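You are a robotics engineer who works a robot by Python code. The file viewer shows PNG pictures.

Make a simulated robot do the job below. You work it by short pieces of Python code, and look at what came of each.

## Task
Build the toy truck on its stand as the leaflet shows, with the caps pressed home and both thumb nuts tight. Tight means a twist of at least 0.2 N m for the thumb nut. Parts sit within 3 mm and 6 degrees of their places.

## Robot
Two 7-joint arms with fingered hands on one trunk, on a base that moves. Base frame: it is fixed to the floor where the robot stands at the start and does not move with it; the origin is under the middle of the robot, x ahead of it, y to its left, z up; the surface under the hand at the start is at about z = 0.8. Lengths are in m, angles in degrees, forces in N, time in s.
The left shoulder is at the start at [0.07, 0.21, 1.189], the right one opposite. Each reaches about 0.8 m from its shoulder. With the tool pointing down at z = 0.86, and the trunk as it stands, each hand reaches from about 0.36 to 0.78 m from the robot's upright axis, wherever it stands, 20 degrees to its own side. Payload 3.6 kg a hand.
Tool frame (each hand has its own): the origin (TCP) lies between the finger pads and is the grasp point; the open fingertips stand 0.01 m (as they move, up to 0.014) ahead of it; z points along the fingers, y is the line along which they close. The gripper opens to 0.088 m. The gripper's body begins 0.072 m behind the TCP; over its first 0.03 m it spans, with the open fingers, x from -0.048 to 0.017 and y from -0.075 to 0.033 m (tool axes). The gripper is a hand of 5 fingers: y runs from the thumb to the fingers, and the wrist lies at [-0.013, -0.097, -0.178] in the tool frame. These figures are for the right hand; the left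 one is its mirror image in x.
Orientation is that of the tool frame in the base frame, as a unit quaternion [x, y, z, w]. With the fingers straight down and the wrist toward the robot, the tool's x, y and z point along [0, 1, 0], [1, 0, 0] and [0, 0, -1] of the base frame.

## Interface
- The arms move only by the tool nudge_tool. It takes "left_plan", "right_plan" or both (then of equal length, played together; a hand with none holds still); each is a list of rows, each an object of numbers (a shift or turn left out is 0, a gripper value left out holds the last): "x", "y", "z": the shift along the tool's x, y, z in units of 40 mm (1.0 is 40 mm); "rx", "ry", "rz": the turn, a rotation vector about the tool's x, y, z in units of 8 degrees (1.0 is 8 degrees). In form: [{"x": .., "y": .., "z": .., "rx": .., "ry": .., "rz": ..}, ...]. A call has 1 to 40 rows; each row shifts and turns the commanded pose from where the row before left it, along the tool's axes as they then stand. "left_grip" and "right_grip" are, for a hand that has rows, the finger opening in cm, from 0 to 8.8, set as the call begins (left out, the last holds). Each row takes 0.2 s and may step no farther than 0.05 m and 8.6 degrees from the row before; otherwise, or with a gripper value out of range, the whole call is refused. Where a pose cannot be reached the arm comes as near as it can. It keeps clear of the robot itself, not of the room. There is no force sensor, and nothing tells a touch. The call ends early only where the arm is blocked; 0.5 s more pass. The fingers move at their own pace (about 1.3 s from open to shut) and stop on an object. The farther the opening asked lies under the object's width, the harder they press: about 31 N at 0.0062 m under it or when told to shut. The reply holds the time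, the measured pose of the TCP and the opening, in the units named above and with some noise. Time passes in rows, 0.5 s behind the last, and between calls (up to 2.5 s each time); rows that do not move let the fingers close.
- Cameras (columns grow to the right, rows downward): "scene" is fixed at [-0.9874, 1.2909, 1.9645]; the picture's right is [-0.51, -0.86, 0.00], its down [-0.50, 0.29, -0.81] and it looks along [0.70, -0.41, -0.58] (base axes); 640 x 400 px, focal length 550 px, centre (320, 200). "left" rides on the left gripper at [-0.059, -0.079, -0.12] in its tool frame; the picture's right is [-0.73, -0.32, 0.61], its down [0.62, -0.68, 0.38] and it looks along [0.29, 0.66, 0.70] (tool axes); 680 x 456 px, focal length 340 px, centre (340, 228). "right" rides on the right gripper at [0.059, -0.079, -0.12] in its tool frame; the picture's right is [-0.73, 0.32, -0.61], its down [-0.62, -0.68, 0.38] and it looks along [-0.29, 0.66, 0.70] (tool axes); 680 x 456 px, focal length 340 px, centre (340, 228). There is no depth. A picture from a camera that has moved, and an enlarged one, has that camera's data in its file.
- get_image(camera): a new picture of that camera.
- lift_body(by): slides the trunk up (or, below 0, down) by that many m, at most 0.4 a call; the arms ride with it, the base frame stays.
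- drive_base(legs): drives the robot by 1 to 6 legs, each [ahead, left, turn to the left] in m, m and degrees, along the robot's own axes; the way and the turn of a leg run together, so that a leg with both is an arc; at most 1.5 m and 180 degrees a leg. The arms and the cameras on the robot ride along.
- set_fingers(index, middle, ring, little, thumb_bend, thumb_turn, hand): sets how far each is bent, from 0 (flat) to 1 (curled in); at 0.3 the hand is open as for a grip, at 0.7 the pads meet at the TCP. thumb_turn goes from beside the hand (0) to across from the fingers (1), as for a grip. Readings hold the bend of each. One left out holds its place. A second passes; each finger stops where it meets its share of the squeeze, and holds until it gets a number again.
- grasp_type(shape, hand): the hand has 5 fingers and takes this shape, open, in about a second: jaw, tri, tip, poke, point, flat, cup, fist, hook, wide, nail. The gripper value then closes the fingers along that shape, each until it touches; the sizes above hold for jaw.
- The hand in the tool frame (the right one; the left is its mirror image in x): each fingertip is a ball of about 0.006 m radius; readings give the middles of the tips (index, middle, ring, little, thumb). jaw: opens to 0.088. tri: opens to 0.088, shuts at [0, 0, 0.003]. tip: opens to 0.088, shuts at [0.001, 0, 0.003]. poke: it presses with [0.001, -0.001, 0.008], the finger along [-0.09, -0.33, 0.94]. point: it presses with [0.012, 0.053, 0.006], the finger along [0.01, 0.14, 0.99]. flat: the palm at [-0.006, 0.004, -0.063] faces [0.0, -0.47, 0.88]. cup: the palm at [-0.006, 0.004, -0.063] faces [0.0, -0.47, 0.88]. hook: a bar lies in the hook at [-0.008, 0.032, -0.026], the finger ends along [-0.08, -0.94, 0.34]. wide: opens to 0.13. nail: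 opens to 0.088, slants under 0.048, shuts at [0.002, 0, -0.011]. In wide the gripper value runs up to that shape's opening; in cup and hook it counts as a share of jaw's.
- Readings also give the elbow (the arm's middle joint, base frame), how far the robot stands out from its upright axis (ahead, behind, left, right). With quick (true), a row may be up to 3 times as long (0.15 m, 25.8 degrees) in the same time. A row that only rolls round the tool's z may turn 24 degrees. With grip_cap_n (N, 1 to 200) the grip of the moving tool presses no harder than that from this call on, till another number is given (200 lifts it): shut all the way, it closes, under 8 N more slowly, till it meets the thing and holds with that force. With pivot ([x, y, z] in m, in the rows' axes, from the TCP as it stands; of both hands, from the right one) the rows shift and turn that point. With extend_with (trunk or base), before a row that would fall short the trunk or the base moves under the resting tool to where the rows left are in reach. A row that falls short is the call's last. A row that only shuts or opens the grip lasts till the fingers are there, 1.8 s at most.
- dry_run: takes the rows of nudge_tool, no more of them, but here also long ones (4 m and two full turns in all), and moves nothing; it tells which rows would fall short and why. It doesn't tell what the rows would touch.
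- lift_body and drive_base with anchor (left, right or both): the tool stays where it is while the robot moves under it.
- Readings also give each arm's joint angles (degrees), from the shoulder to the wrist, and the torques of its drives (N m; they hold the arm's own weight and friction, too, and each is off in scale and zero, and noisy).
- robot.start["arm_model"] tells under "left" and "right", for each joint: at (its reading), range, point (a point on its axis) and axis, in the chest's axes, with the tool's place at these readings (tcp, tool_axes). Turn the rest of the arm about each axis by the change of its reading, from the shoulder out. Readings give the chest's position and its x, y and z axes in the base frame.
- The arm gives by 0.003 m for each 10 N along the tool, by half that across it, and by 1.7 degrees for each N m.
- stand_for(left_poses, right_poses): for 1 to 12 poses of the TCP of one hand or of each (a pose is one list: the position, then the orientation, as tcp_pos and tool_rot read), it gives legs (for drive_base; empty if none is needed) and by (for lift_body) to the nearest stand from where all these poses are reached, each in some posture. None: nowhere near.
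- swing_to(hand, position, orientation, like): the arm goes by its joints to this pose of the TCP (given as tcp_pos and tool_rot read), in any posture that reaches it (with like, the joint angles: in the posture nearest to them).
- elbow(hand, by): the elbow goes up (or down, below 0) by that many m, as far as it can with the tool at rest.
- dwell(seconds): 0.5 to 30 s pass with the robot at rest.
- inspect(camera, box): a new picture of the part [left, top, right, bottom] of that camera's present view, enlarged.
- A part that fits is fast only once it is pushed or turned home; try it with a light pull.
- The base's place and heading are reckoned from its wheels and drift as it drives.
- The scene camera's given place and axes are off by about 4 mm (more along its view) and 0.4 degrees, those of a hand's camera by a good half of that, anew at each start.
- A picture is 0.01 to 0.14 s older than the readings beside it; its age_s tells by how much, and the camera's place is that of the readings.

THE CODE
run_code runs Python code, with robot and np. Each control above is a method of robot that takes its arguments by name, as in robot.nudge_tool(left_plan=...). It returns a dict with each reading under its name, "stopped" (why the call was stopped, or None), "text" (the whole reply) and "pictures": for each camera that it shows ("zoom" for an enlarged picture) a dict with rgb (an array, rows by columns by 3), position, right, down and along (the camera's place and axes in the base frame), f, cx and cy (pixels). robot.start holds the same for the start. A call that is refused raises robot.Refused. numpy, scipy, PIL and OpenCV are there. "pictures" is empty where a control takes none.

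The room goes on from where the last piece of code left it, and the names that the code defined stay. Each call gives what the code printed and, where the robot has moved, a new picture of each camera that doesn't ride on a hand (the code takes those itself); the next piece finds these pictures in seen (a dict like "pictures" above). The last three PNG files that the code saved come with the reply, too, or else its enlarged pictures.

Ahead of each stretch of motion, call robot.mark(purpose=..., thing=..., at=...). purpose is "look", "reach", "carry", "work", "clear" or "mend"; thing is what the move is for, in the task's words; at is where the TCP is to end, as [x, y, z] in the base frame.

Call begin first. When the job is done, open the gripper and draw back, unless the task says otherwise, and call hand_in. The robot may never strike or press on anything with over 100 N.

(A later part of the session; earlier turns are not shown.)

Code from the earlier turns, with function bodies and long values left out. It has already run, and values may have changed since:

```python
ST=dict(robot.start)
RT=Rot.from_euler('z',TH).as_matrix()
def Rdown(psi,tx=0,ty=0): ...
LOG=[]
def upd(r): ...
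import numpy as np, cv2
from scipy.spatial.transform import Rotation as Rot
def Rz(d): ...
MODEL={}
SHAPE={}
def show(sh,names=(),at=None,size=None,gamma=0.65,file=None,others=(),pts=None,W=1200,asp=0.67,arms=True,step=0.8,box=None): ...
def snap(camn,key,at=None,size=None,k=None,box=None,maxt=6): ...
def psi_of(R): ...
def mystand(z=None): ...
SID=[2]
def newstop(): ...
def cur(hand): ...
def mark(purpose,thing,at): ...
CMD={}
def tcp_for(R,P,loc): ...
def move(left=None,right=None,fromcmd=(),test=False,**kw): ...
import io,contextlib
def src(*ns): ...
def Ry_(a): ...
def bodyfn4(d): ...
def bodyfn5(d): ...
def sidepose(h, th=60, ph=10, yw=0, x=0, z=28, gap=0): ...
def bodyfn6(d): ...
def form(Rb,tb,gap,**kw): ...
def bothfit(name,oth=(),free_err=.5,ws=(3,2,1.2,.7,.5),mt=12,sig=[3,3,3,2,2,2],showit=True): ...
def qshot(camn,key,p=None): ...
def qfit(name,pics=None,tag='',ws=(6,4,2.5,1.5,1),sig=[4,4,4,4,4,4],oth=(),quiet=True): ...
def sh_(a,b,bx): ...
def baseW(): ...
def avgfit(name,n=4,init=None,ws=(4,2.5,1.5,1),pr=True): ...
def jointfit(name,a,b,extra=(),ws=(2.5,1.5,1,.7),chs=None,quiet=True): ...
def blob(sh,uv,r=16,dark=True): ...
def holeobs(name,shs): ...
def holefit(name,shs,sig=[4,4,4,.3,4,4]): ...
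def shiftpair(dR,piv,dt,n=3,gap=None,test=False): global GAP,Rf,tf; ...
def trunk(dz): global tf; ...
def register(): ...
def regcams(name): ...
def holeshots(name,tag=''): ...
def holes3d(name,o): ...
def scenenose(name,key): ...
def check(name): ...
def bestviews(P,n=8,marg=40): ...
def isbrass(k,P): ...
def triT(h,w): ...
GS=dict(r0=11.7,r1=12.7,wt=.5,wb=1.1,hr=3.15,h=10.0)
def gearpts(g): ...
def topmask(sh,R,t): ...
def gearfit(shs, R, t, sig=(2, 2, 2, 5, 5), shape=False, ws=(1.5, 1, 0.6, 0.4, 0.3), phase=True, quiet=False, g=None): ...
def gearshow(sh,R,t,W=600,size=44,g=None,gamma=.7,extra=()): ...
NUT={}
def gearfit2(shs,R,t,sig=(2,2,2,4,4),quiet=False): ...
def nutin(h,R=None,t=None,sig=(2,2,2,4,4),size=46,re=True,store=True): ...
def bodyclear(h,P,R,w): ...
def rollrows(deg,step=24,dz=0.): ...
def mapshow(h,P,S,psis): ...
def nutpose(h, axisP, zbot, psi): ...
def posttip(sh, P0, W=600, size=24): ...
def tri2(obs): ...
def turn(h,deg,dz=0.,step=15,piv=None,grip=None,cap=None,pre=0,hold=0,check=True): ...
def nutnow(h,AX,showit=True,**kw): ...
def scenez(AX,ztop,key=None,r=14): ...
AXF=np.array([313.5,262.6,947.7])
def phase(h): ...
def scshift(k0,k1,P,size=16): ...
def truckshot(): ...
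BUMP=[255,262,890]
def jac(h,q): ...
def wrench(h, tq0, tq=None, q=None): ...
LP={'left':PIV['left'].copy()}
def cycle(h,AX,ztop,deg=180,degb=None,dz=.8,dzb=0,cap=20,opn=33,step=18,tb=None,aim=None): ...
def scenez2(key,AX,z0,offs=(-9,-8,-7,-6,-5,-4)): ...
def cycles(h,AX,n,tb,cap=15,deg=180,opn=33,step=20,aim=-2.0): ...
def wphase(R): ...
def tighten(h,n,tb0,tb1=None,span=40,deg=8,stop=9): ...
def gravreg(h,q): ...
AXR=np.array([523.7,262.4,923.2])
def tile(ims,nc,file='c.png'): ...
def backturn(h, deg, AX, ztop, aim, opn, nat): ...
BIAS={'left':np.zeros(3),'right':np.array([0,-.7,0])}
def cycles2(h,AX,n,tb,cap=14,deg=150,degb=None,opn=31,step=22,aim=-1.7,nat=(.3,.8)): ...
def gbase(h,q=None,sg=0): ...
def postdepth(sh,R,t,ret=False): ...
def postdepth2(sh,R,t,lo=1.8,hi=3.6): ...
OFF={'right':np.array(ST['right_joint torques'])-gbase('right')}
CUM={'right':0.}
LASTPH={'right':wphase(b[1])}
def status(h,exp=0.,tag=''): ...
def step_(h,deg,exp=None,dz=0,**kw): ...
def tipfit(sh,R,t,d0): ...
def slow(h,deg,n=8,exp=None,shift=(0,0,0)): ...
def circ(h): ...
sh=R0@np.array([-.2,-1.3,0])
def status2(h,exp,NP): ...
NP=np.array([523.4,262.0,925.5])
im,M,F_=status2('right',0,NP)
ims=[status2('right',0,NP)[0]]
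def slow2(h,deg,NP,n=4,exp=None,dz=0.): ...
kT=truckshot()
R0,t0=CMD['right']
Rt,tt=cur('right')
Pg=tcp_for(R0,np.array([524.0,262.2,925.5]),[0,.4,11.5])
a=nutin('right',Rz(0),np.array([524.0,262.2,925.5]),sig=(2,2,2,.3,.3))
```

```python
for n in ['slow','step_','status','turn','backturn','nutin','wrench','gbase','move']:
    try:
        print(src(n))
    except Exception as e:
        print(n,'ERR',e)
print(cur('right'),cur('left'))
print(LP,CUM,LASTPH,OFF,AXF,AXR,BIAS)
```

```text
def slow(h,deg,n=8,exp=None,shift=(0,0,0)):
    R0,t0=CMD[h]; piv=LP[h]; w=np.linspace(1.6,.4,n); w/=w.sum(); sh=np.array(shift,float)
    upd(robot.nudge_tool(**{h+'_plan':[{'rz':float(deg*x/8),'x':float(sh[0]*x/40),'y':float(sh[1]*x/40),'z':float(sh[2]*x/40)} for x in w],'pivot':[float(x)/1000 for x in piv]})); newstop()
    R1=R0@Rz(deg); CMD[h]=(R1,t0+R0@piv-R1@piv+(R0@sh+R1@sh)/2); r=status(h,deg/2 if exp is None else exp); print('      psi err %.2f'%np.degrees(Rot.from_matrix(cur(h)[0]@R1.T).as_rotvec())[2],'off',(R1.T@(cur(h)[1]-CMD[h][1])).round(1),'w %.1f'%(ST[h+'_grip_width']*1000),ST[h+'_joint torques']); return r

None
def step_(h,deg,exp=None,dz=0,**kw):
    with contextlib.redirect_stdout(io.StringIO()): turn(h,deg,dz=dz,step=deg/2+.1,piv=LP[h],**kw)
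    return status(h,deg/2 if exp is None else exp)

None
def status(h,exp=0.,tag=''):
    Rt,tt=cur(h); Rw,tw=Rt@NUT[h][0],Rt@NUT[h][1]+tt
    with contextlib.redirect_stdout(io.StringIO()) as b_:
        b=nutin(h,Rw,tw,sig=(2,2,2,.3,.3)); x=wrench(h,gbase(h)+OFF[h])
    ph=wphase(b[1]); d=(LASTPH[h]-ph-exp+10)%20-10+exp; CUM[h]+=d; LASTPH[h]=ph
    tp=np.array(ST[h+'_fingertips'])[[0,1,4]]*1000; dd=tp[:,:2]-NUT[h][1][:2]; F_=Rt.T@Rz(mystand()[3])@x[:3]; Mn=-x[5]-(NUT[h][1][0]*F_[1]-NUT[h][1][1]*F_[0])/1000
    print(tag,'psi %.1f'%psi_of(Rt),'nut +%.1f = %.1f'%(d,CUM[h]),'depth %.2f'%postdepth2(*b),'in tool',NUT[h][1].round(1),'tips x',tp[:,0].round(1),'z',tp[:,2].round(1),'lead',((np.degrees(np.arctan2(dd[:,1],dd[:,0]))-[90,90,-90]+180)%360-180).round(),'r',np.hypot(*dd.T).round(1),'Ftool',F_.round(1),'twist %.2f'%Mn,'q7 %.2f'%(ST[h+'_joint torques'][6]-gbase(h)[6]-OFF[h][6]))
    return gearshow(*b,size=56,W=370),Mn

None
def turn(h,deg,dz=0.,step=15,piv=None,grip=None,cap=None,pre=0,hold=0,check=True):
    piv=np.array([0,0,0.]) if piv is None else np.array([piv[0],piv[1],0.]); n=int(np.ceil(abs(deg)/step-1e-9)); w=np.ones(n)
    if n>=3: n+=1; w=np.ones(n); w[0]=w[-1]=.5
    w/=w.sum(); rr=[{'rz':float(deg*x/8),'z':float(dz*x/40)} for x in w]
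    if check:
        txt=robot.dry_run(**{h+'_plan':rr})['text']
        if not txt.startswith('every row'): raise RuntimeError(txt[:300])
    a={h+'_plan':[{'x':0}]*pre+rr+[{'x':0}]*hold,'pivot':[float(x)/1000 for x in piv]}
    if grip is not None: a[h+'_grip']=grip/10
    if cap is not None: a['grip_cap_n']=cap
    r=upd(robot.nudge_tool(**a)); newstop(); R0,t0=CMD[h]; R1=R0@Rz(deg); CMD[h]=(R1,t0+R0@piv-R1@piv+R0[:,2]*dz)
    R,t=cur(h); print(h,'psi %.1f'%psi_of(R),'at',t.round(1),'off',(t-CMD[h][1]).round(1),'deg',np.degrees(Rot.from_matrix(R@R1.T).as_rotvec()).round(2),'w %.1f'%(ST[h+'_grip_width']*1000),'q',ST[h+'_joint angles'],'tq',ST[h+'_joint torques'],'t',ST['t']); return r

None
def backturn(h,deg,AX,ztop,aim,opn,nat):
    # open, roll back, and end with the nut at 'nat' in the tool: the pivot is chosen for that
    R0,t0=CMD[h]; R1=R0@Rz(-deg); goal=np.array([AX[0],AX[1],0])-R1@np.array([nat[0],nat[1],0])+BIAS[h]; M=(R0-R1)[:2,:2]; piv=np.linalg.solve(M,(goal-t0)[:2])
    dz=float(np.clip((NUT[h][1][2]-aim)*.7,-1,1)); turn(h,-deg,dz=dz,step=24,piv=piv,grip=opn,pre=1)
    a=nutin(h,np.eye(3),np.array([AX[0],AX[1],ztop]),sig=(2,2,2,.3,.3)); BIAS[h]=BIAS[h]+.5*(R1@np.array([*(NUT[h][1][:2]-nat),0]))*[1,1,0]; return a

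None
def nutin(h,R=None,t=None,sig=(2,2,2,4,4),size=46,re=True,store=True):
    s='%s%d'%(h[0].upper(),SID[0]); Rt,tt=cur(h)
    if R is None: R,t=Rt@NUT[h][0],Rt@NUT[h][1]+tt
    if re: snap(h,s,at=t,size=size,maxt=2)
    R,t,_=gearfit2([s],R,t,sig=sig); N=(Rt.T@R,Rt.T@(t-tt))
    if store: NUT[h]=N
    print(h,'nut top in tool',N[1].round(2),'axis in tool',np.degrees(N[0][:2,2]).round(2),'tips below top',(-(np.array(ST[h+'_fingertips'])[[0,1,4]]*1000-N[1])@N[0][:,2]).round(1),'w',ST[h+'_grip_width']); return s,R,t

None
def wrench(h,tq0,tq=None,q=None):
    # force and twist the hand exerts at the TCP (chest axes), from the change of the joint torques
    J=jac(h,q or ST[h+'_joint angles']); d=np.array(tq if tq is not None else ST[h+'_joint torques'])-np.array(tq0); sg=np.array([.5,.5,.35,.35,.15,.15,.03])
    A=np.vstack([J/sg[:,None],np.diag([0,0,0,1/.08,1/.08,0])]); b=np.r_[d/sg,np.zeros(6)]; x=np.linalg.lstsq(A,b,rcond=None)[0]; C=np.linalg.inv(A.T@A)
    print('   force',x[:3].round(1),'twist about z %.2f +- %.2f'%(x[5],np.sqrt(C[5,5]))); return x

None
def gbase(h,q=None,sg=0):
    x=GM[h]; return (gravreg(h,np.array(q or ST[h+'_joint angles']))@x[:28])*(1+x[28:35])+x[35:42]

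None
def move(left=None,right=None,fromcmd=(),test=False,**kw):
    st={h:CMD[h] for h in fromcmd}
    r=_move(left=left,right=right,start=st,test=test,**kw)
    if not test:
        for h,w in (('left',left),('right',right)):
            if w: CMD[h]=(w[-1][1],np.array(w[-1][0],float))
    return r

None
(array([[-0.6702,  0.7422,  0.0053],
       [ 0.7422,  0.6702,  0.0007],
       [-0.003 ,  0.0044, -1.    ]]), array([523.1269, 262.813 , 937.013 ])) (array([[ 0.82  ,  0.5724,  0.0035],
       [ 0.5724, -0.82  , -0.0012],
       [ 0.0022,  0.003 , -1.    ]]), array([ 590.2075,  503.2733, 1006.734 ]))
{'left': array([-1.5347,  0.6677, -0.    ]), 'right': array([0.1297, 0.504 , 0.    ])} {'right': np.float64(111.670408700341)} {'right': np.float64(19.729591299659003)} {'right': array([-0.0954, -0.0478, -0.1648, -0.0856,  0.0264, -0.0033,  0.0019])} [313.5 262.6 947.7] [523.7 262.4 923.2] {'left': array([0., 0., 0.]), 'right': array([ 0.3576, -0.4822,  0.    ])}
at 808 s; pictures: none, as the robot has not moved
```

```python
import inspect as _ins
for i in range(len(LOG)-62,len(LOG)):
    l=LOG[i]
    if 'right_fingertips' not in l: continue
    tp=np.array(l['right_fingertips'])[[0,1,4]]*1000
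    R=RT.T@Rot.from_quat(l['right_tool_rot']).as_matrix()
    tq=np.array(l['right_joint torques'])-gbase('right',l['right_joint angles'])-OFF['right']
    print(i,'t%.0f'%l['t'],'psi %.0f'%psi_of(R),'w%.1f'%(l['right_grip_width']*1000),'x',tp[:,0].round(1),'y',tp[:,1].round(1),'z',tp[:,2].round(1),l['right_bend'],'dq',tq.round(2))
print(SHAPE.get('nut'),[k for k in MODEL])
```

```text
0.28  0.38  0.05]
256 t727 psi 141 w32.1 x [ 6.  -7.9  0.6] y [ 22.3  22.3 -21.4] z [2.9 3.2 2.9] [0.56, 0.56, 0.95, 0.96, 0.56, 1.0] dq [-0.61 -0.45 -0.06 -0.01 -0.06  0.06  0.02]
257 t731 psi -9 w16.5 x [ 7.8 -7.5  0.5] y [ 14.1  14.7 -15. ] z [3.4 2.5 1.9] [0.62, 0.62, 1.0, 1.0, 0.62, 1.0] dq [-0.61 -1.68  0.82  0.84  0.18  0.21  0.  ]
258 t734 psi 141 w30.5 x [ 8.7 -8.5 -0.2] y [ 22.   22.3 -22.3] z [4.6 3.3 3. ] [0.55, 0.56, 0.95, 0.96, 0.56, 1.0] dq [-0.59 -0.49  0.04 -0.11 -0.07  0.05  0.04]
259 t737 psi -10 w15.4 x [ 6.9 -8.7  1.1] y [ 15.1  13.4 -15.7] z [4.4 2.7 2.4] [0.61, 0.64, 1.0, 1.0, 0.61, 1.0] dq [-0.88 -1.87  0.64  1.08  0.15  0.26  0.07]
260 t740 psi 141 w30.5 x [ 7.3 -6.8 -0.5] y [ 20.6  20.9 -22. ] z [2.8 3.4 2.6] [0.56, 0.56, 0.95, 0.96, 0.56, 1.0] dq [-0.58 -0.48  0.11 -0.07 -0.08  0.05  0.05]
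261 t744 psi -9 w16.6 x [ 7.9 -8.   0.2] y [ 13.8  14.7 -14.4] z [3.  3.  2.2] [0.63, 0.62, 1.0, 1.0, 0.61, 1.0] dq [ 0.06 -1.36  1.14  0.38 -0.17  0.1   0.05]
262 t747 psi 141 w31.2 x [ 7.3 -7.5  0.1] y [ 21.   22.2 -21.5] z [2.6 2.8 2.2] [0.56, 0.56, 0.95, 0.96, 0.56, 1.0] dq [-0.66 -0.54  0.1  -0.03 -0.08  0.05  0.04]
263 t750 psi -10 w17.6 x [ 7.6 -7.8  0.4] y [ 15.1  14.1 -15. ] z [3.3 3.9 2.8] [0.61, 0.63, 1.0, 1.0, 0.61, 1.0] dq [-1.23 -1.41  0.25  0.8   0.29  0.13  0.05]
264 t754 psi 141 w30.8 x [ 7.5 -7.4 -0.3] y [ 20.6  20.5 -21.9] z [2.8 2.5 1.8] [0.56, 0.56, 0.95, 0.97, 0.55, 1.0] dq [-0.34 -0.34  0.3   0.35 -0.05 -0.04 -0.02]
265 t757 psi -10 w16.1 x [ 8.  -7.7  0.8] y [ 13.8  14.2 -16.3] z [3.7 3.3 2. ] [0.62, 0.63, 1.0, 1.0, 0.61, 1.0] dq [-0.78 -2.1   0.86  1.31  0.13  0.29  0.06]
266 t760 psi 141 w31.3 x [ 7.7 -6.8  0.4] y [ 21.2  21.  -21. ] z [2.8 3.2 1.8] [0.56, 0.57, 0.95, 0.96, 0.56, 1.0] dq [-0.54 -0.45 -0.22 -0.11 -0.06  0.05  0.02]
267 t761 psi 141 w29.3 x [ 7.7 -6.8  9.1] y [ 21.2  21.  -22.7] z [2.8 3.2 1.8] [0.56, 0.57, 0.95, 0.96, 0.55, 0.95] dq [ 0.19  0.34  0.01  0.44 -0.01 -0.05  0.02]
268 t764 psi 96 w16.3 x [ 8.6 -8.2 -0.7] y [ 14.7  12.4 -14.6] z [2.3 2.1 2.1] [0.62, 0.64, 1.0, 1.0, 0.61, 1.0] dq [-0.76  0.05  0.08  1.17  0.1   0.27  0.11]
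269 t764 psi 84 w16.2 x [ 8.6 -8.2  0. ] y [ 14.7  12.4 -14.6] z [2.3 2.1 2.4] [0.62, 0.64, 1.0, 1.0, 0.61, 1.0] dq [-0.6  -0.94 -0.47  1.25  0.17  0.3   0.1 ]
270 t765 psi 72 w16.1 x [ 8.6 -8.2 -0.7] y [ 14.7  12.4 -15. ] z [2.3 2.1 2.3] [0.62, 0.64, 1.0, 1.0, 0.61, 1.0] dq [-0.8  -1.38 -0.08  1.79  0.19  0.41  0.15]
271 t766 psi 60 w16.0 x [ 7.1 -8.2  0.1] y [ 14.8  12.4 -15.3] z [2.8 2.1 1.6] [0.62, 0.64, 1.0, 1.0, 0.61, 1.0] dq [-0.46 -1.47  0.35  1.77  0.08  0.47  0.08]
272 t767 psi 52 w16.0 x [ 7.1 -8.2  0.1] y [ 14.8  12.4 -15.3] z [2.8 2.1 1.6] [0.62, 0.64, 1.0, 1.0, 0.61, 1.0] dq [-0.49 -1.3   0.54  1.74  0.13  0.43  0.06]
273 t768 psi 44 w16.0 x [ 7.1 -8.2 -0.2] y [ 14.8  12.4 -15.2] z [2.8 2.1 2.2] [0.62, 0.64, 1.0, 1.0, 0.61, 1.0] dq [-0.72 -1.25  0.38  1.48  0.13  0.4   0.14]
274 t769 psi 36 w16.3 x [ 7.1 -8.2 -2.2] y [ 14.8  12.4 -14.9] z [2.8 2.1 1.9] [0.62, 0.64, 1.0, 1.0, 0.61, 1.0] dq [-1.47 -0.99  0.3   1.64  0.26  0.41  0.05]
275 t770 psi 28 w16.3 x [ 7.1 -8.2 -1.2] y [ 14.8  12.4 -15.1] z [2.8 2.1 2.1] [0.62, 0.64, 1.0, 1.0, 0.61, 1.0] dq [-1.5  -0.84  0.8   1.97  0.26  0.55  0.16]
276 t771 psi 20 w16.4 x [ 7.1 -8.2 -1.2] y [ 14.8  12.4 -15.1] z [2.8 2.1 2.1] [0.62, 0.64, 1.0, 1.0, 0.62, 1.0] dq [-1.61 -1.53  0.48  1.63  0.39  0.42  0.06]
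277 t772 psi 12 w16.4 x [ 7.1 -8.2 -1.2] y [ 14.8  12.4 -15.1] z [2.8 2.1 2.1] [0.62, 0.64, 1.0, 1.0, 0.62, 1.0] dq [-0.62 -0.32  0.15  0.96  0.4   0.31  0.05]
278 t773 psi 4 w16.6 x [ 7.1 -8.2 -0.1] y [ 14.8  12.4 -15.2] z [2.8 2.1 1.6] [0.62, 0.64, 1.0, 1.0, 0.61, 1.0] dq [-1.49 -1.77  0.45  1.32  0.45  0.34  0.14]
279 t773 psi -4 w16.7 x [ 7.1 -8.2 -0.1] y [ 14.8  12.4 -15.2] z [2.8 2.1 1.6] [0.62, 0.64, 1.0, 1.0, 0.61, 1.0] dq [-1.65 -1.89  0.35  1.21  0.48  0.3   0.13]
280 t776 psi 70 w31.4 x [ 6.7 -6.1  0.3] y [ 21.4  22.5 -21.7] z [2.6 2.7 3.3] [0.56, 0.56, 0.95, 0.96, 0.55, 1.0] dq [-0.44 -0.4  -0.08 -0.2   0.01  0.06  0.01]
281 t778 psi 70 w16.9 x [ 8.  -8.3 -0.2] y [ 14.7  13.1 -14.8] z [3.  2.9 1.7] [0.62, 0.64, 0.97, 0.98, 0.61, 1.0] dq [-0.18 -0.65  0.37 -0.26 -0.02  0.02  0.  ]
282 t779 psi 63 w13.8 x [ 9.  -6.9 -1.9] y [ 13.8  12.9 -16. ] z [3.5 3.4 2.5] [0.63, 0.64, 1.0, 1.0, 0.6, 1.0] dq [-0.16  0.13  0.55  0.43  0.01  0.11  0.05]
283 t780 psi 55 w15.1 x [ 8.5 -6.9 -2.4] y [ 12.8  12.9 -15.7] z [2.3 3.4 1.5] [0.63, 0.64, 1.0, 1.0, 0.61, 1.0] dq [-1.15  0.33 -0.43  0.19  0.1   0.06  0.03]
284 t781 psi 55 w0.0 x [ 6.2 -6.4 13.6] y [10.1 10.5  7. ] z [ 2.3  2.1 -7.2] [0.68, 0.67, 1.0, 1.0, 0.76, 0.94] dq [-1.68  3.08 -3.31  1.13  0.31 -0.3  -0.13]
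285 t783 psi 55 w36.7 x [ 5.2 -9.6 19.2] y [ 22.2  22.  -27.9] z [2.5 2.6 0.5] [0.55, 0.55, 1.0, 1.0, 0.51, 0.87] dq [-0.09 -0.26  0.06 -0.18  0.01  0.05  0.01]
286 t784 psi 55 w29.7 x [ 6.8 -6.4 -0.5] y [ 21.7  21.1 -22.3] z [3.2 2.8 1.8] [0.56, 0.56, 0.95, 0.96, 0.57, 1.0] dq [ 0.41  0.57  0.02  0.29 -0.03 -0.01 -0.01]
287 t785 psi 55 w15.4 x [ 6.1 -9.6 -1.3] y [ 15.2  13.6 -14.7] z [2.2 1.5 2.4] [0.62, 0.64, 0.98, 0.99, 0.62, 1.0] dq [ 1.67  0.    1.31 -1.15 -0.16 -0.22  0.  ]
288 t788 psi 49 w15.7 x [ 8.  -6.8  0.2] y [ 15.5  14.6 -15.1] z [2.7 3.4 1.5] [0.62, 0.63, 1.0, 1.0, 0.62, 1.0] dq [ 2.04 -1.07  1.65  0.16 -0.08  0.25  0.11]
289 t789 psi 43 w15.3 x [ 7.4 -6.8 -1.5] y [ 15.   14.6 -15.8] z [3.2 3.4 2. ] [0.62, 0.63, 1.0, 1.0, 0.62, 1.0] dq [-0.74 -0.29  0.54  1.    0.06  0.25  0.15]
290 t790 psi 37 w15.4 x [ 7.4 -7.4 -2. ] y [ 15.   14.1 -14.9] z [3.2 2.8 1.9] [0.62, 0.63, 1.0, 1.0, 0.62, 1.0] dq [-0.17 -0.22  1.01  0.15  0.1   0.16  0.17]
291 t792 psi 31 w15.2 x [ 7.7 -7.5  0.4] y [ 15.4  13.2 -15.2] z [3.1 1.9 2.6] [0.62, 0.64, 1.0, 1.0, 0.62, 1.0] dq [ 1.04 -2.14  1.8   1.24 -0.1   0.43  0.25]
292 t793 psi 25 w15.1 x [ 9.1 -8.   0.4] y [ 13.9  12.8 -15.2] z [3.4 3.  2.6] [0.62, 0.64, 1.0, 1.0, 0.62, 1.0] dq [ 0.73 -2.32  2.3   1.27 -0.27  0.41  0.28]
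293 t794 psi 19 w10.0 x [ 7.2 -5.8 12. ] y [10.3 12.7  4. ] z [ 3.6  2.7 -3.5] [0.67, 0.65, 1.0, 1.0, 0.77, 0.96] dq [-4.08  4.1  -4.45  0.73  1.39 -1.01 -0.33]
294 t796 psi 19 w35.6 x [ 4.8 -5.7 16.4] y [ 22.3  21.4 -26.7] z [2.9 3.1 1.6] [0.55, 0.56, 0.99, 1.0, 0.5, 0.89] dq [ 0.24  0.51  0.59 -0.29 -0.28 -0.09  0.05]
295 t798 psi 59 w31.1 x [ 7.2 -6.8  0.2] y [ 21.5  21.1 -22.7] z [2.8 3.5 2.1] [0.56, 0.57, 0.95, 0.96, 0.56, 1.0] dq [ 0.33 -0.39 -0.07 -0.29  0.03  0.   -0.04]
296 t800 psi 59 w13.0 x [ 7.1 -6.9  0.2] y [10.8 10.3 -7.9] z [2.  2.  0.9] [0.67, 0.67, 0.95, 0.96, 0.65, 1.0] dq [-0.02  0.12  0.11  0.01 -0.01  0.    0.02]
297 t800 psi 59 w20.2 x [ 7.7 -6.8  0.6] y [ 15.4  15.3 -15.6] z [3.2 3.1 2.4] [0.61, 0.62, 0.95, 0.96, 0.61, 1.0] dq [-0.08  0.    0.04 -0.03 -0.01  0.01  0.  ]
298 t801 psi 59 w16.5 x [ 8.2 -6.8  0.4] y [ 14.9  15.3 -13.6] z [4.5 3.1 2.1] [0.62, 0.62, 0.95, 0.96, 0.62, 1.0] dq [0. 0. 0. 0. 0. 0. 0.]
299 t803 psi 59 w14.4 x [ 6.8 -7.8  0.2] y [ 12.3  11.2 -13.4] z [3.9 2.7 1.1] [0.63, 0.66, 0.95, 0.96, 0.63, 1.0] dq [-9.47  0.51 -8.48 -0.21  0.55 -0.79 -0.15]
300 t804 psi 58 w14.5 x [ 6.8 -7.1  0.4] y [ 12.3  10.8 -13.6] z [3.9 2.3 1.8] [0.63, 0.67, 0.95, 0.96, 0.63, 1.0] dq [-16.39   0.71 -12.97   1.02   0.77  -1.05  -0.16]
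301 t806 psi 51 w11.5 x [ 6.8 -6.9 -1.8] y [ 12.3  12.4 -12.6] z [3.9 3.2 3.6] [0.63, 0.65, 0.95, 0.96, 0.65, 1.0] dq [-15.84   2.29 -14.31  -1.74   1.51  -1.35  -0.16]
302 t807 psi 43 w13.9 x [ 6.8 -6.7  0.6] y [ 12.3  12.4 -13.6] z [3.9 2.1 2. ] [0.63, 0.65, 0.95, 0.96, 0.63, 1.0] dq [-14.84   3.74 -12.8   -2.55   1.75  -1.31  -0.08]
303 t808 psi 42 w11.7 x [ 6.8 -7.3 -0.2] y [ 12.3  14.1 -13.4] z [3.9 4.2 3.8] [0.63, 0.62, 0.95, 0.96, 0.64, 1.0] dq [ 0.22 -0.03  0.05 -0.26  0.08  0.05 -0.02]
['r', 'z', 'hr'] ['chassis', 'rb', 'fb', 'bat', 'mot', 'servo', 'clamp', 'deck', 'mat', 'cap', 'nut', 'wheel', 'leaf', 'table', 'roll', 'ant', 'clamp2', 'clamp3', 'pcb', 'pcb2', 'wface', 'wback', 'wobs', 'wfull', 'wb2', 'bobs', 'trayo', 'cap2', 'body']
at 808 s; pictures: none, as the robot has not moved
```

```python
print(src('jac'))
l=LOG[292]; q=l['right_joint angles']; J=jac('right',q)
R=Rot.from_quat(l['right_tool_rot']).as_matrix(); C=np.array(l['chest axes']).T
Rt=C.T@R
Jt=np.hstack([J[:,:3]@Rt,J[:,3:]@Rt]); np.set_printoptions(suppress=True,precision=4,linewidth=170)
print(q); print(Jt)
print({k:(v if np.size(v)<30 else np.shape(v)) for k,v in SHAPE['nut'].items()} if isinstance(SHAPE['nut'],dict) else SHAPE['nut'])
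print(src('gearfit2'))
for i in range(150,256):
    l=LOG[i]
    if 'right_fingertips' not in l: continue
    h='right'
    out=[str(i),'t%.0f'%l['t']]
    for h in ('left','right'):
        R=RT.T@Rot.from_quat(l[h+'_tool_rot']).as_matrix(); out.append('%s psi %.0f w%.1f z%.0f q7 %.2f'%(h[0],psi_of(R),l[h+'_grip_width']*1000,l[h+'_tcp_pos'][2]*1000,l[h+'_joint torques'][6]))
    if i>=205: print(' | '.join(out))
```

```text
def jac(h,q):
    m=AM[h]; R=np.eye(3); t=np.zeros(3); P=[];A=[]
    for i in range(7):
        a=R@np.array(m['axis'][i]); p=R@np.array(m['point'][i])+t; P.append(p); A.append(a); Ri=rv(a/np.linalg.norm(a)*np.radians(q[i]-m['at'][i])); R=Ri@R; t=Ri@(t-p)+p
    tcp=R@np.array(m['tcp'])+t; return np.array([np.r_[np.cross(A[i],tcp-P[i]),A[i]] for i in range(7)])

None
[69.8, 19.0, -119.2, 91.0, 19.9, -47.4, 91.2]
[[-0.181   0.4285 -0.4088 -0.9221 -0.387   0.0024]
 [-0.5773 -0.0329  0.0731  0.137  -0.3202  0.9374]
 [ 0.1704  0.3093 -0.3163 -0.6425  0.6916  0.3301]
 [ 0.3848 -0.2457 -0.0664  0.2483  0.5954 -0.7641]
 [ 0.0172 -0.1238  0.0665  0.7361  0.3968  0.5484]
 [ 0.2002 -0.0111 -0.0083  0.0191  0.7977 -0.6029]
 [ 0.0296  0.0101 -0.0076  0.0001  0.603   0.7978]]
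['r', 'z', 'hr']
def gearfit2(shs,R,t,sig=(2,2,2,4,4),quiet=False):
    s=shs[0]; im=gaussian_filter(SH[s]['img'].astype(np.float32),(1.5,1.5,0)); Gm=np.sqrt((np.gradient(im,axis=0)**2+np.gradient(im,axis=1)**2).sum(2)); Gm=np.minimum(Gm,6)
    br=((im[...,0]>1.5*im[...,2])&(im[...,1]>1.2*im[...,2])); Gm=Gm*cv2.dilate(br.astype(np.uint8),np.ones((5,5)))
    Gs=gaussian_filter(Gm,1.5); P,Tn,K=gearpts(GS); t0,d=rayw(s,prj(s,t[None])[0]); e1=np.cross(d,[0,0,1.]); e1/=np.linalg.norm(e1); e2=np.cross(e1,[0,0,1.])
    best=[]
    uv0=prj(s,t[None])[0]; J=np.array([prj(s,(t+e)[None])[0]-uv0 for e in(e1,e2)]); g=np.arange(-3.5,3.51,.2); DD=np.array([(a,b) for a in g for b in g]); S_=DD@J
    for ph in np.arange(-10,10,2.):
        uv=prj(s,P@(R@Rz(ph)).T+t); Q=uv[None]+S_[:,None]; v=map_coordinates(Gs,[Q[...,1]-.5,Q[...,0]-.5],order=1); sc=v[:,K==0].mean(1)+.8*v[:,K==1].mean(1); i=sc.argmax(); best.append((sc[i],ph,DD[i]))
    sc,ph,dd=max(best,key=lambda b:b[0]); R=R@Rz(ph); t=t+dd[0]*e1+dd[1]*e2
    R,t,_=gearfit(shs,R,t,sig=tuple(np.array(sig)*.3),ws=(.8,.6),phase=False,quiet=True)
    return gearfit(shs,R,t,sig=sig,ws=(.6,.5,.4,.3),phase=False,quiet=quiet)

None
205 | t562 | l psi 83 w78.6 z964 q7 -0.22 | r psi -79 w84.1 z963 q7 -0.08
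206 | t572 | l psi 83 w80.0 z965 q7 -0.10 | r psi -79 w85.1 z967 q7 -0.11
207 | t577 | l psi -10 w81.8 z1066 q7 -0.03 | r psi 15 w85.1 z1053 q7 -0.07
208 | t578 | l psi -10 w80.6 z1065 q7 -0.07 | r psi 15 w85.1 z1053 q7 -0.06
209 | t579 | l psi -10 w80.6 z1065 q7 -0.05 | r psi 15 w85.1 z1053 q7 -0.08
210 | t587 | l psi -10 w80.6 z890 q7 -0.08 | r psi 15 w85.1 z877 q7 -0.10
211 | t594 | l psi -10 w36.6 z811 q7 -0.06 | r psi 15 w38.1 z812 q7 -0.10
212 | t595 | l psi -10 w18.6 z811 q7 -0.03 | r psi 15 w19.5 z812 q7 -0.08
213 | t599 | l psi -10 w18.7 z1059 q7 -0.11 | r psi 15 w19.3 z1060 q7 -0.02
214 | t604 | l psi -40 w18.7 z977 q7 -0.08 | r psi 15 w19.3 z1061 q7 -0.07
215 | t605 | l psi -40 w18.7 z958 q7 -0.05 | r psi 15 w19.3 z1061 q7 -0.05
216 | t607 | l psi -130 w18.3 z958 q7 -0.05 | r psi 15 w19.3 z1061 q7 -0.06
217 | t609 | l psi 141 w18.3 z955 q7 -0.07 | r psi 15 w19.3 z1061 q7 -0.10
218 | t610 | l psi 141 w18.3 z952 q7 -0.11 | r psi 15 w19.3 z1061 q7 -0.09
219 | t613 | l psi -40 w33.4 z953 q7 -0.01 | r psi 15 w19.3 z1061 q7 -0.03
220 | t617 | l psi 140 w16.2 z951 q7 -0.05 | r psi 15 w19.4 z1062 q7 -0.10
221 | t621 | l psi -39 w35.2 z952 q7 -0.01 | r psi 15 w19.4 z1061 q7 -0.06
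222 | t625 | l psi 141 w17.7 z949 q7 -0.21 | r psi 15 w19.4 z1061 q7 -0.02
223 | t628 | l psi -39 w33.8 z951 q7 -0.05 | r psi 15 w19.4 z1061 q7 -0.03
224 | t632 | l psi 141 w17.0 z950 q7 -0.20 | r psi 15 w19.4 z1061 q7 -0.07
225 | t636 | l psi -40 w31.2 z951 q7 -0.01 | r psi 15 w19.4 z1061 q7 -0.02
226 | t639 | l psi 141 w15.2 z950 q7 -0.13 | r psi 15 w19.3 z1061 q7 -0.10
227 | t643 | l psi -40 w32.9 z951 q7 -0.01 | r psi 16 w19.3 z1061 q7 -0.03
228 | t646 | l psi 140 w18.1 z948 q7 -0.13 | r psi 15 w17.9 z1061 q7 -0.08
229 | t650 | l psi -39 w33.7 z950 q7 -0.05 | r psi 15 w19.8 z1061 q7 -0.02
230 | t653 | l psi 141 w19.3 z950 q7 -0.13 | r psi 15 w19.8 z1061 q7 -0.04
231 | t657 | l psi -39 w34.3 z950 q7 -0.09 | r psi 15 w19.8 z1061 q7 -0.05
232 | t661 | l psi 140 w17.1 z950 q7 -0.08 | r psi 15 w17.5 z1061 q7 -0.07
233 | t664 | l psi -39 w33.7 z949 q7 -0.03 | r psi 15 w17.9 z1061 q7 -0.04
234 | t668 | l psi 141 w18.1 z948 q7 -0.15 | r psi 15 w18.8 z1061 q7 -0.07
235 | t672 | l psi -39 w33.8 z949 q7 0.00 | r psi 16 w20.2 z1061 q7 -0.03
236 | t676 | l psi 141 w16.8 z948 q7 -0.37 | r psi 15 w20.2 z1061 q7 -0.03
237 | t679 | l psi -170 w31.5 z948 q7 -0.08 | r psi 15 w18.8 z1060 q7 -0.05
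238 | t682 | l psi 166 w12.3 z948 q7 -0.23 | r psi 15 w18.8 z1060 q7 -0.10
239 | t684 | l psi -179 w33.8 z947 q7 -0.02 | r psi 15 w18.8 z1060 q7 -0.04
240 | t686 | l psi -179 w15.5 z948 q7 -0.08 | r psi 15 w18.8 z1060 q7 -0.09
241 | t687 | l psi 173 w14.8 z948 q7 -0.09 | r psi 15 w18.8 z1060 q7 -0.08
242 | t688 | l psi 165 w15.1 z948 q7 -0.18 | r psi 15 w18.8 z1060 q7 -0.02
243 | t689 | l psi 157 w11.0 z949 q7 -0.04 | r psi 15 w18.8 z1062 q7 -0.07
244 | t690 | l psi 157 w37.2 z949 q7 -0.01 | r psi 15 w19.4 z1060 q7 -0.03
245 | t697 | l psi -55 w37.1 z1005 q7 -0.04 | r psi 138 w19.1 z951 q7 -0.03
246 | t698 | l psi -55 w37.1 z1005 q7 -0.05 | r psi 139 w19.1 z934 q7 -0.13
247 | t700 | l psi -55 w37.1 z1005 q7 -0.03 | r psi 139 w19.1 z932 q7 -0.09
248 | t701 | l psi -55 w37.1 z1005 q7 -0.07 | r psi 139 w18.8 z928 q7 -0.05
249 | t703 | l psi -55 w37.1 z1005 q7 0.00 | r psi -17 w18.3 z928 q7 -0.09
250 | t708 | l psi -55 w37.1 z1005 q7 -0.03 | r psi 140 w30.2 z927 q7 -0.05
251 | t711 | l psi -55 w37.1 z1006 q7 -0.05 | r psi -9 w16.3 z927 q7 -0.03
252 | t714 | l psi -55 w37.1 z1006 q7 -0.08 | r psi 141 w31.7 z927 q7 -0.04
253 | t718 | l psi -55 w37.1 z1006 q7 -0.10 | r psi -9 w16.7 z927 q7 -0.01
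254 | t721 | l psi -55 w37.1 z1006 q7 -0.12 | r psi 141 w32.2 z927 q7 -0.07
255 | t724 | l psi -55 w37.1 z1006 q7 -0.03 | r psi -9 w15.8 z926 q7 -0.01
at 808 s; pictures: none, as the robot has not moved
```

```python
for i in list(range(219,245)):
    l=LOG[i]; h='left'
    tp=np.array(l[h+'_fingertips'])[[0,1,4]]*1000
    R=RT.T@Rot.from_quat(l[h+'_tool_rot']).as_matrix()
    tq=np.array(l[h+'_joint torques'])-gbase(h,l[h+'_joint angles'])
    print(i,'t%.0f'%l['t'],'psi %.0f'%psi_of(R),'w%.1f'%(l[h+'_grip_width']*1000),'x',tp[:,0].round(1),'y',tp[:,1].round(1),'z',tp[:,2].round(1),l[h+'_bend'],'dq',tq.round(2))
print(LOG[293]['text'][:1500])
print(GS)
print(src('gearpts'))
r=robot.get_image(camera='right'); print(r.keys())
```

```text
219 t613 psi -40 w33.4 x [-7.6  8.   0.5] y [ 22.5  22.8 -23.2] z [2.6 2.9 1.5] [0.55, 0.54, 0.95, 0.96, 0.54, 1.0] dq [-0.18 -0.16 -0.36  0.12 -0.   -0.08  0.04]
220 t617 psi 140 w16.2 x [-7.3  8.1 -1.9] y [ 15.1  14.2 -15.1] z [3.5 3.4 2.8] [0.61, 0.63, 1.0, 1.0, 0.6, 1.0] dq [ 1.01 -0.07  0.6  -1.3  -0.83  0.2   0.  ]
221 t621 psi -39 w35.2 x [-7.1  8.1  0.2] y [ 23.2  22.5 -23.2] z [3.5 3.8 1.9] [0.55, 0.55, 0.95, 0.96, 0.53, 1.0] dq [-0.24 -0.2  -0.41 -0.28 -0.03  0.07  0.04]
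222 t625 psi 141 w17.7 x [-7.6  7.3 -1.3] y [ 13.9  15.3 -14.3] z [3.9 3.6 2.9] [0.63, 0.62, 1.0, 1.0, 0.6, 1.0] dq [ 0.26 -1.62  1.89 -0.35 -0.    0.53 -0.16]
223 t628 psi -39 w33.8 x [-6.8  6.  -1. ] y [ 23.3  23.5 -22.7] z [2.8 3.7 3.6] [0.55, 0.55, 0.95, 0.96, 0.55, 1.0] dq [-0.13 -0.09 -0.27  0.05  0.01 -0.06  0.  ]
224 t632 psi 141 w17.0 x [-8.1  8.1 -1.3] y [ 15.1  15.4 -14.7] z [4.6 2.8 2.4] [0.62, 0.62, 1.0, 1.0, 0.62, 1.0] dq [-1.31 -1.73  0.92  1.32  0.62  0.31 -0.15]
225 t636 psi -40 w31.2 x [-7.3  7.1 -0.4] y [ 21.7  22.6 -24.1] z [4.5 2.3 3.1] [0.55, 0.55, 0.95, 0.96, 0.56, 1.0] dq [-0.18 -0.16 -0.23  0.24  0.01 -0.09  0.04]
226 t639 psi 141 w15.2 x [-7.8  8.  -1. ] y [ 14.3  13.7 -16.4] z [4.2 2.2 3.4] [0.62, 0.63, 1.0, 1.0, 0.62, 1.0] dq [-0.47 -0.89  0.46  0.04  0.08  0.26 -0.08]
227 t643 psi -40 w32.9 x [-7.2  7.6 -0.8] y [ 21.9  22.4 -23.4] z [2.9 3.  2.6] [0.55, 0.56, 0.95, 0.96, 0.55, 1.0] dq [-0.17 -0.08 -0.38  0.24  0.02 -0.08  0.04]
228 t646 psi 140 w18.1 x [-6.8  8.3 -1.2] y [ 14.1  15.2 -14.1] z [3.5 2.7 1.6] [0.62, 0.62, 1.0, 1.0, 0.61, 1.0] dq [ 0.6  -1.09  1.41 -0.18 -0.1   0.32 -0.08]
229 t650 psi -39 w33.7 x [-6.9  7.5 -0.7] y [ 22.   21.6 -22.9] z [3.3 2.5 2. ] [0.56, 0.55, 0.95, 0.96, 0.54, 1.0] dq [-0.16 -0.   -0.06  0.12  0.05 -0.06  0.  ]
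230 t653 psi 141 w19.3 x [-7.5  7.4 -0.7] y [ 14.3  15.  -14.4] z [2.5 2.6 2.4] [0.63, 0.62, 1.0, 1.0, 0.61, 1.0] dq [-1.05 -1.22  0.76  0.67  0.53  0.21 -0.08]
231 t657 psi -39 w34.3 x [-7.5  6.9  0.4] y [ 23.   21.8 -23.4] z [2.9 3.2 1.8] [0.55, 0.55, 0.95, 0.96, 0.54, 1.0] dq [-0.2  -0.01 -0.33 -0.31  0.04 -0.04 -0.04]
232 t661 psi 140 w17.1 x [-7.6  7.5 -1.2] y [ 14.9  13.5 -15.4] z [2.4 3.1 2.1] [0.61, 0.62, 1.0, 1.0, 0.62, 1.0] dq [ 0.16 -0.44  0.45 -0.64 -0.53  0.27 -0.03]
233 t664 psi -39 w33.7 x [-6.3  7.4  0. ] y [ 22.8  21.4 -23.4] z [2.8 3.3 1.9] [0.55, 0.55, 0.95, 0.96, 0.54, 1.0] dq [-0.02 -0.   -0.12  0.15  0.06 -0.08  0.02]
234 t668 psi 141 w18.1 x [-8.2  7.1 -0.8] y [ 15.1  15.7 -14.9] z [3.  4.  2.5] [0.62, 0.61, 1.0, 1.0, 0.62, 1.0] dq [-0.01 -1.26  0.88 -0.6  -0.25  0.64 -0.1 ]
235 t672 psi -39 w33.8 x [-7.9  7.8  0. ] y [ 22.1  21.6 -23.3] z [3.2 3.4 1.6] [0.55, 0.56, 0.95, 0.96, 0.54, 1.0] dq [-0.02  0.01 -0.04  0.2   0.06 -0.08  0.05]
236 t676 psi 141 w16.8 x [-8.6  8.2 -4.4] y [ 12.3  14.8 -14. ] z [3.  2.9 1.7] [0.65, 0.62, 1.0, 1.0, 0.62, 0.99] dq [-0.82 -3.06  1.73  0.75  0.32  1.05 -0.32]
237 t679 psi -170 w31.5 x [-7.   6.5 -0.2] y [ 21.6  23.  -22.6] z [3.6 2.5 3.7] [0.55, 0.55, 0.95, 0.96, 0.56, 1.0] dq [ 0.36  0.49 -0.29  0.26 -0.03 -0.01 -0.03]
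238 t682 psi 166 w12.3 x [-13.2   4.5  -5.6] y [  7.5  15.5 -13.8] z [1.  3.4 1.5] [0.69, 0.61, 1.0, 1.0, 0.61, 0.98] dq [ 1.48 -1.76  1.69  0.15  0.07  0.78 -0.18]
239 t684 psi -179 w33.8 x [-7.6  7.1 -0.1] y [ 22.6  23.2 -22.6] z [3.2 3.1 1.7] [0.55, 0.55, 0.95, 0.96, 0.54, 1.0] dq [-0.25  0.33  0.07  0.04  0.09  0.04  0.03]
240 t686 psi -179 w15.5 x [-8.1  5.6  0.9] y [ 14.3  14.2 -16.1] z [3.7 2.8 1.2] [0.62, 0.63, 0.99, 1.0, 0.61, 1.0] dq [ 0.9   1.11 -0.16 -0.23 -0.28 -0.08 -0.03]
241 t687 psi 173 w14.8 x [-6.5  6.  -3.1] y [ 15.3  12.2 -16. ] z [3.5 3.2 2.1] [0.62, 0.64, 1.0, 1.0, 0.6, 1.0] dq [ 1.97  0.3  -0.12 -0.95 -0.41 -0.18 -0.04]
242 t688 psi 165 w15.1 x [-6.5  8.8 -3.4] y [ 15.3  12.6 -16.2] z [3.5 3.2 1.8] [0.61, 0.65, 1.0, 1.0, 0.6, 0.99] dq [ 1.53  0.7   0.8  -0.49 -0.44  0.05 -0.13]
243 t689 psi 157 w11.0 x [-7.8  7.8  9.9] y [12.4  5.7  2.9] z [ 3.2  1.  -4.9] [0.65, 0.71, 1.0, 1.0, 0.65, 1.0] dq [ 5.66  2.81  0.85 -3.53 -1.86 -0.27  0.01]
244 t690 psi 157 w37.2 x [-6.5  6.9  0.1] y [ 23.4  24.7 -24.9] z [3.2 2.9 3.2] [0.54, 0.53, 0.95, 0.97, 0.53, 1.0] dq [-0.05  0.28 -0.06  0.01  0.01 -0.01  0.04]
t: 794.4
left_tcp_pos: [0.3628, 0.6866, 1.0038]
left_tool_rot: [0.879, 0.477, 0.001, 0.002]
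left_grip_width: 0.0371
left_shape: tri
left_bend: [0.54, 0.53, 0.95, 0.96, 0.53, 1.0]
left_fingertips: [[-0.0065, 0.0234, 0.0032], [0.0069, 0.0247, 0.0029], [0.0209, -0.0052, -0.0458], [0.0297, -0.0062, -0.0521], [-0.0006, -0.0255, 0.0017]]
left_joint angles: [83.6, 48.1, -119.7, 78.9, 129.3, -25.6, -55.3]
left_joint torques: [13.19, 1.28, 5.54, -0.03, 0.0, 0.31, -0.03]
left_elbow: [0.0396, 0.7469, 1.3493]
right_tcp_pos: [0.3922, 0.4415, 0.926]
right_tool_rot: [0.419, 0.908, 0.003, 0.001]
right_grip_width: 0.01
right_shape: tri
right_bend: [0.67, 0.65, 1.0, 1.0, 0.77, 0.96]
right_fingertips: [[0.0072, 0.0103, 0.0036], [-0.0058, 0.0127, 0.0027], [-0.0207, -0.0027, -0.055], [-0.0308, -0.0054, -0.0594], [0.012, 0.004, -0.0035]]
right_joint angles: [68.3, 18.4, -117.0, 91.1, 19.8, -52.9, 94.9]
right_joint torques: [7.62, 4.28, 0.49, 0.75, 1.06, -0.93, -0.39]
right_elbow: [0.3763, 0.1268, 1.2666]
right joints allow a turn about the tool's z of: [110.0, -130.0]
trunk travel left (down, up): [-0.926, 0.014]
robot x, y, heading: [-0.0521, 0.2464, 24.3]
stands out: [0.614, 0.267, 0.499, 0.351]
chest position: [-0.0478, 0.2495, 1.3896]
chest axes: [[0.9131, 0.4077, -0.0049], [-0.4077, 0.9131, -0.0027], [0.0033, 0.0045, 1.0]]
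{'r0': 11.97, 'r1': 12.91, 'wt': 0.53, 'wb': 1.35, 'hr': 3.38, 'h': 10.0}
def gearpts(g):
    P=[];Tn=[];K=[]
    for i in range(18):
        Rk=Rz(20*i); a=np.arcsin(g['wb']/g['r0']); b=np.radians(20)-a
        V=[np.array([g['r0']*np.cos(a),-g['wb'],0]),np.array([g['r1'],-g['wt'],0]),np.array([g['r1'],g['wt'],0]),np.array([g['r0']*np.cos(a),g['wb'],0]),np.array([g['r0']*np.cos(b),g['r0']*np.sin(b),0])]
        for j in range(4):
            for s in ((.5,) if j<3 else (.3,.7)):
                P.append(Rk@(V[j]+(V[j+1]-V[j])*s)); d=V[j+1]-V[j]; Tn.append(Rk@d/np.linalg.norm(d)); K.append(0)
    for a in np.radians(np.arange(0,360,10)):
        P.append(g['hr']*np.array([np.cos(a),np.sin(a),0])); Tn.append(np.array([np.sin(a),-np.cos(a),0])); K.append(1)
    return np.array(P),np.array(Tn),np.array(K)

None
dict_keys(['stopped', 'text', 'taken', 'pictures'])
at 808 s; pictures: none, as the robot has not moved
```

```python
h='right'
a=nutin(h,np.eye(3),np.array([AXR[0],AXR[1],925.5]),sig=(2,2,2,.3,.3))
print(a[2],wphase(a[1]),LASTPH,CMD[h][1],psi_of(CMD[h][0]),cur(h)[1])
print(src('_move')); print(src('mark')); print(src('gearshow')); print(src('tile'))
tile([gearshow(*a,size=56,W=600)],'/tmp/a.png') if False else None
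im=gearshow(*a,size=56,W=600); print(type(im))
```

```text
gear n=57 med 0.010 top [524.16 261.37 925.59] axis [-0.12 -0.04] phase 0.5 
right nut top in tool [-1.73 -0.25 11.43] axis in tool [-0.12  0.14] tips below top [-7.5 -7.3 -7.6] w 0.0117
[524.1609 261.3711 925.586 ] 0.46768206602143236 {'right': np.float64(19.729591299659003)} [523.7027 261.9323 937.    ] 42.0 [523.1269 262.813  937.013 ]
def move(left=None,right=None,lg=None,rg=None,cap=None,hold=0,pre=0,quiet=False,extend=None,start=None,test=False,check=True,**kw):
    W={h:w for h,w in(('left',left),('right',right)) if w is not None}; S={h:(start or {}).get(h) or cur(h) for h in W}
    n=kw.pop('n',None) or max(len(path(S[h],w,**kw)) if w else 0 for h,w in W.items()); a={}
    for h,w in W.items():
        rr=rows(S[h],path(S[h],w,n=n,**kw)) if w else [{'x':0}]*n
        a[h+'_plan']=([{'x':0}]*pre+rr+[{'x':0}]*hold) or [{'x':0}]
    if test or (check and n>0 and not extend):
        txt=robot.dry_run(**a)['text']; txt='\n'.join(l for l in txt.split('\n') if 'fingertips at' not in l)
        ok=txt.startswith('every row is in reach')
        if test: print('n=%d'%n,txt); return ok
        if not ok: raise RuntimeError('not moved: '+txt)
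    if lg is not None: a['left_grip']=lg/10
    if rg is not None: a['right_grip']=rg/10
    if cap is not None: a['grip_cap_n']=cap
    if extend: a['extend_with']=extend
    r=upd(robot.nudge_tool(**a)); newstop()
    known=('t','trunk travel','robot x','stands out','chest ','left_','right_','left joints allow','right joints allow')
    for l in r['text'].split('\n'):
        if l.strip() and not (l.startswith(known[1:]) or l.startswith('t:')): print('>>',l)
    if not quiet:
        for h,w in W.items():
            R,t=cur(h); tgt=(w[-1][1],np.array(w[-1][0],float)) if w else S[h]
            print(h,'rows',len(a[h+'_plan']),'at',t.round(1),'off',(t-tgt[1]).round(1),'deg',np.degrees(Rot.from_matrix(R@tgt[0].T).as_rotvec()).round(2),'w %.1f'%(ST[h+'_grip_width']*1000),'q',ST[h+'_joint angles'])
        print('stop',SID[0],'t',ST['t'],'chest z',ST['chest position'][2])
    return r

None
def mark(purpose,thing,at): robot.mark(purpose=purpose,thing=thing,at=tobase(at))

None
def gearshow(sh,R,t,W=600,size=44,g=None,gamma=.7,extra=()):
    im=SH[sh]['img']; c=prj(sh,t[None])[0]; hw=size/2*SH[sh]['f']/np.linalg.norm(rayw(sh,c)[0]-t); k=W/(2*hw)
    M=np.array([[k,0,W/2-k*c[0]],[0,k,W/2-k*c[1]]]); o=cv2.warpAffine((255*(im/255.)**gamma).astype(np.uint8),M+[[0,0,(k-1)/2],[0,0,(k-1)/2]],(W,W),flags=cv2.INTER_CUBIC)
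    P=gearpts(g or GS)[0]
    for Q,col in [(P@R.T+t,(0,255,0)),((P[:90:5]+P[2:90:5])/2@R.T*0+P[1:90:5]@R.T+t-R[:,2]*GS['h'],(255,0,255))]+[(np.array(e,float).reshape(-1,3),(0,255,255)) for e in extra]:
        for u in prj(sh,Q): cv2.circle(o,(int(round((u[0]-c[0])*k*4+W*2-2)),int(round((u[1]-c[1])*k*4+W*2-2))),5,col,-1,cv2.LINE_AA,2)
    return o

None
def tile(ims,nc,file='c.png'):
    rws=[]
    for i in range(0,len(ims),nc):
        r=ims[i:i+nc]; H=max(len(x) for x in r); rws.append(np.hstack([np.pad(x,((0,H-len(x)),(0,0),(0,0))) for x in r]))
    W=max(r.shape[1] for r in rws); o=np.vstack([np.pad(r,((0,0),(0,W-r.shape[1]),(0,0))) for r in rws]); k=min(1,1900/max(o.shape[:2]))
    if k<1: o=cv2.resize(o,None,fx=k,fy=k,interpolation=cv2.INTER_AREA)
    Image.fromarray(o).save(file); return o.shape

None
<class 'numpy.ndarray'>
at 808 s; pictures: 4010_zoom.png, 4011_zoom.png
```

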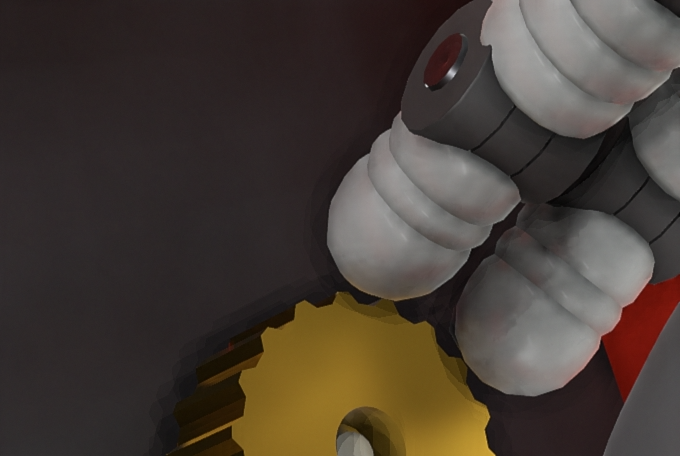

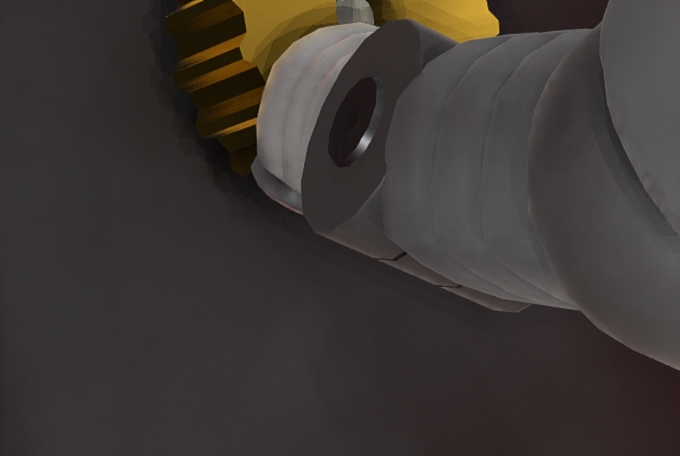

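```python
P=np.array([524.5,260.6,923.5]); mark('reach','rear thumb nut',P)
move(right=[(P,Rdown(44))],rg=31,pre=2,n=4,fromcmd=['right'])
a=nutin(h,np.eye(3),np.array([524.2,261.4,925.6]),sig=(2,2,2,.3,.3)); print(wphase(a[1]))
print(np.array(ST['right_fingertips'])*1000, ST['right_joint torques']-gbase(h)-OFF[h])
tile([gearshow(*a,size=56,W=600)],1)
```

```text
right rows 6 at [522.4 260.4 923. ] off [-2.1 -0.2 -0.5] deg [-0.21  0.04  0.12] w 28.9 q [73.5, 20.1, -123.8, 88.5, 23.1, -29.8, 75.6]
stop 298 t 810.4 chest z 1.3901
gear n=126 med 0.004 top [523.72 261.17 925.32] axis [0.12 0.03] phase 0.5 
right nut top in tool [-0.37  1.5  -2.29] axis in tool [-0.18 -0.07] tips below top [5.5 6.8 5.4] w 0.0289
0.546843833050176
[[  6.6  22.4   3.2]
 [ -6.6  22.    4.5]
 [-20.3  -6.4 -46.4]
 [-32.   -6.6 -51.9]
 [  0.2 -22.1   3.1]] [-0.3381 -0.4859 -0.109  -0.2688  0.0257  0.0602 -0.0499]
at 810 s; pictures: scene, c.png
```

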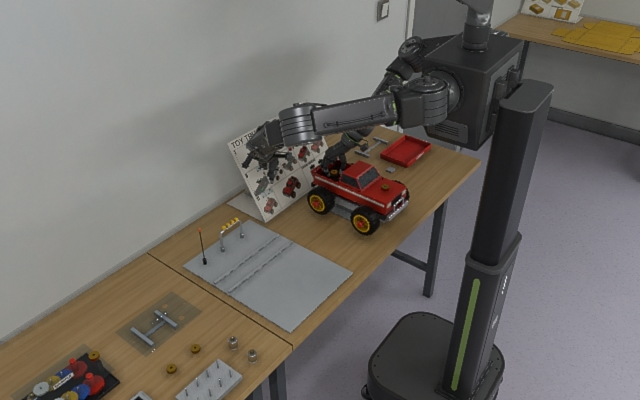

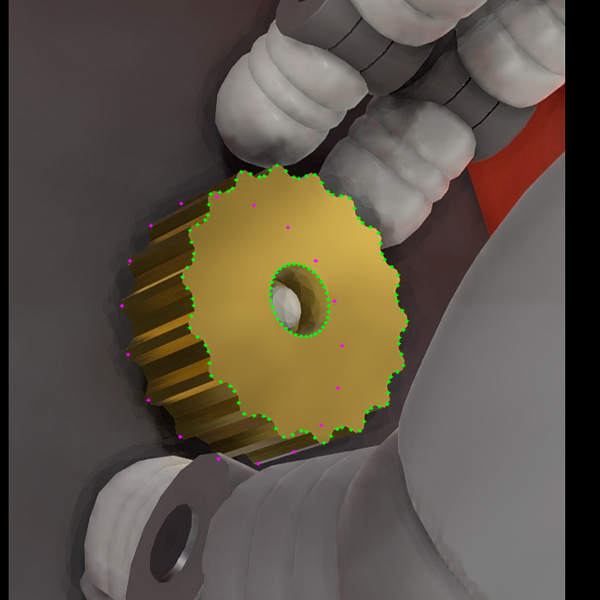

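```python
LASTPH[h]=wphase(a[1]); mark('work','rear thumb nut',P)
move(right=[],rg=11,cap=200,n=0,quiet=True)
ims=[]; r=status(h,0,'grip'); ims.append(r[0]); print(ST['right_grip_width'],(CMD[h][0].T@(cur(h)[1]-CMD[h][1])).round(1))
LP[h]=np.array([0.,0.5,0.])
r=slow(h,12,n=6,exp=2,shift=(-0.6,-3.0,0.0)); ims.append(r[0])
tile(ims,2)
```

```text
grip psi 44.0 nut +-2.8 = 108.9 depth 2.34 in tool [ 3.6  1.9 -2.8] tips x [ 4.9 -9.8  2.9] z [4.  2.3 2.2] lead [-5. 53. -2.] r [15.1 16.6 15.8] Ftool [ 3.1 -1.5 -3.2] twist 0.05 q7 0.12
0.0143 [-0.7 -1.2  0.4]
 psi 32.4 nut +1.5 = 110.4 depth 2.33 in tool [ 3.5  1.8 -2.3] tips x [ 8.1 -7.1 -0.6] z [3.6 1.9 2.1] lead [-19.  45. -16.] r [14.4 14.9 14.7] Ftool [ 2.6 -4.1 -1.4] twist 0.16 q7 0.16
      psi err 0.39 off [-0.5  1.3 -0.2] w 13.8 [9.63, -0.34, 4.53, 1.93, 0.15, 0.56, 0.1]
at 814 s; pictures: scene, c.png
```

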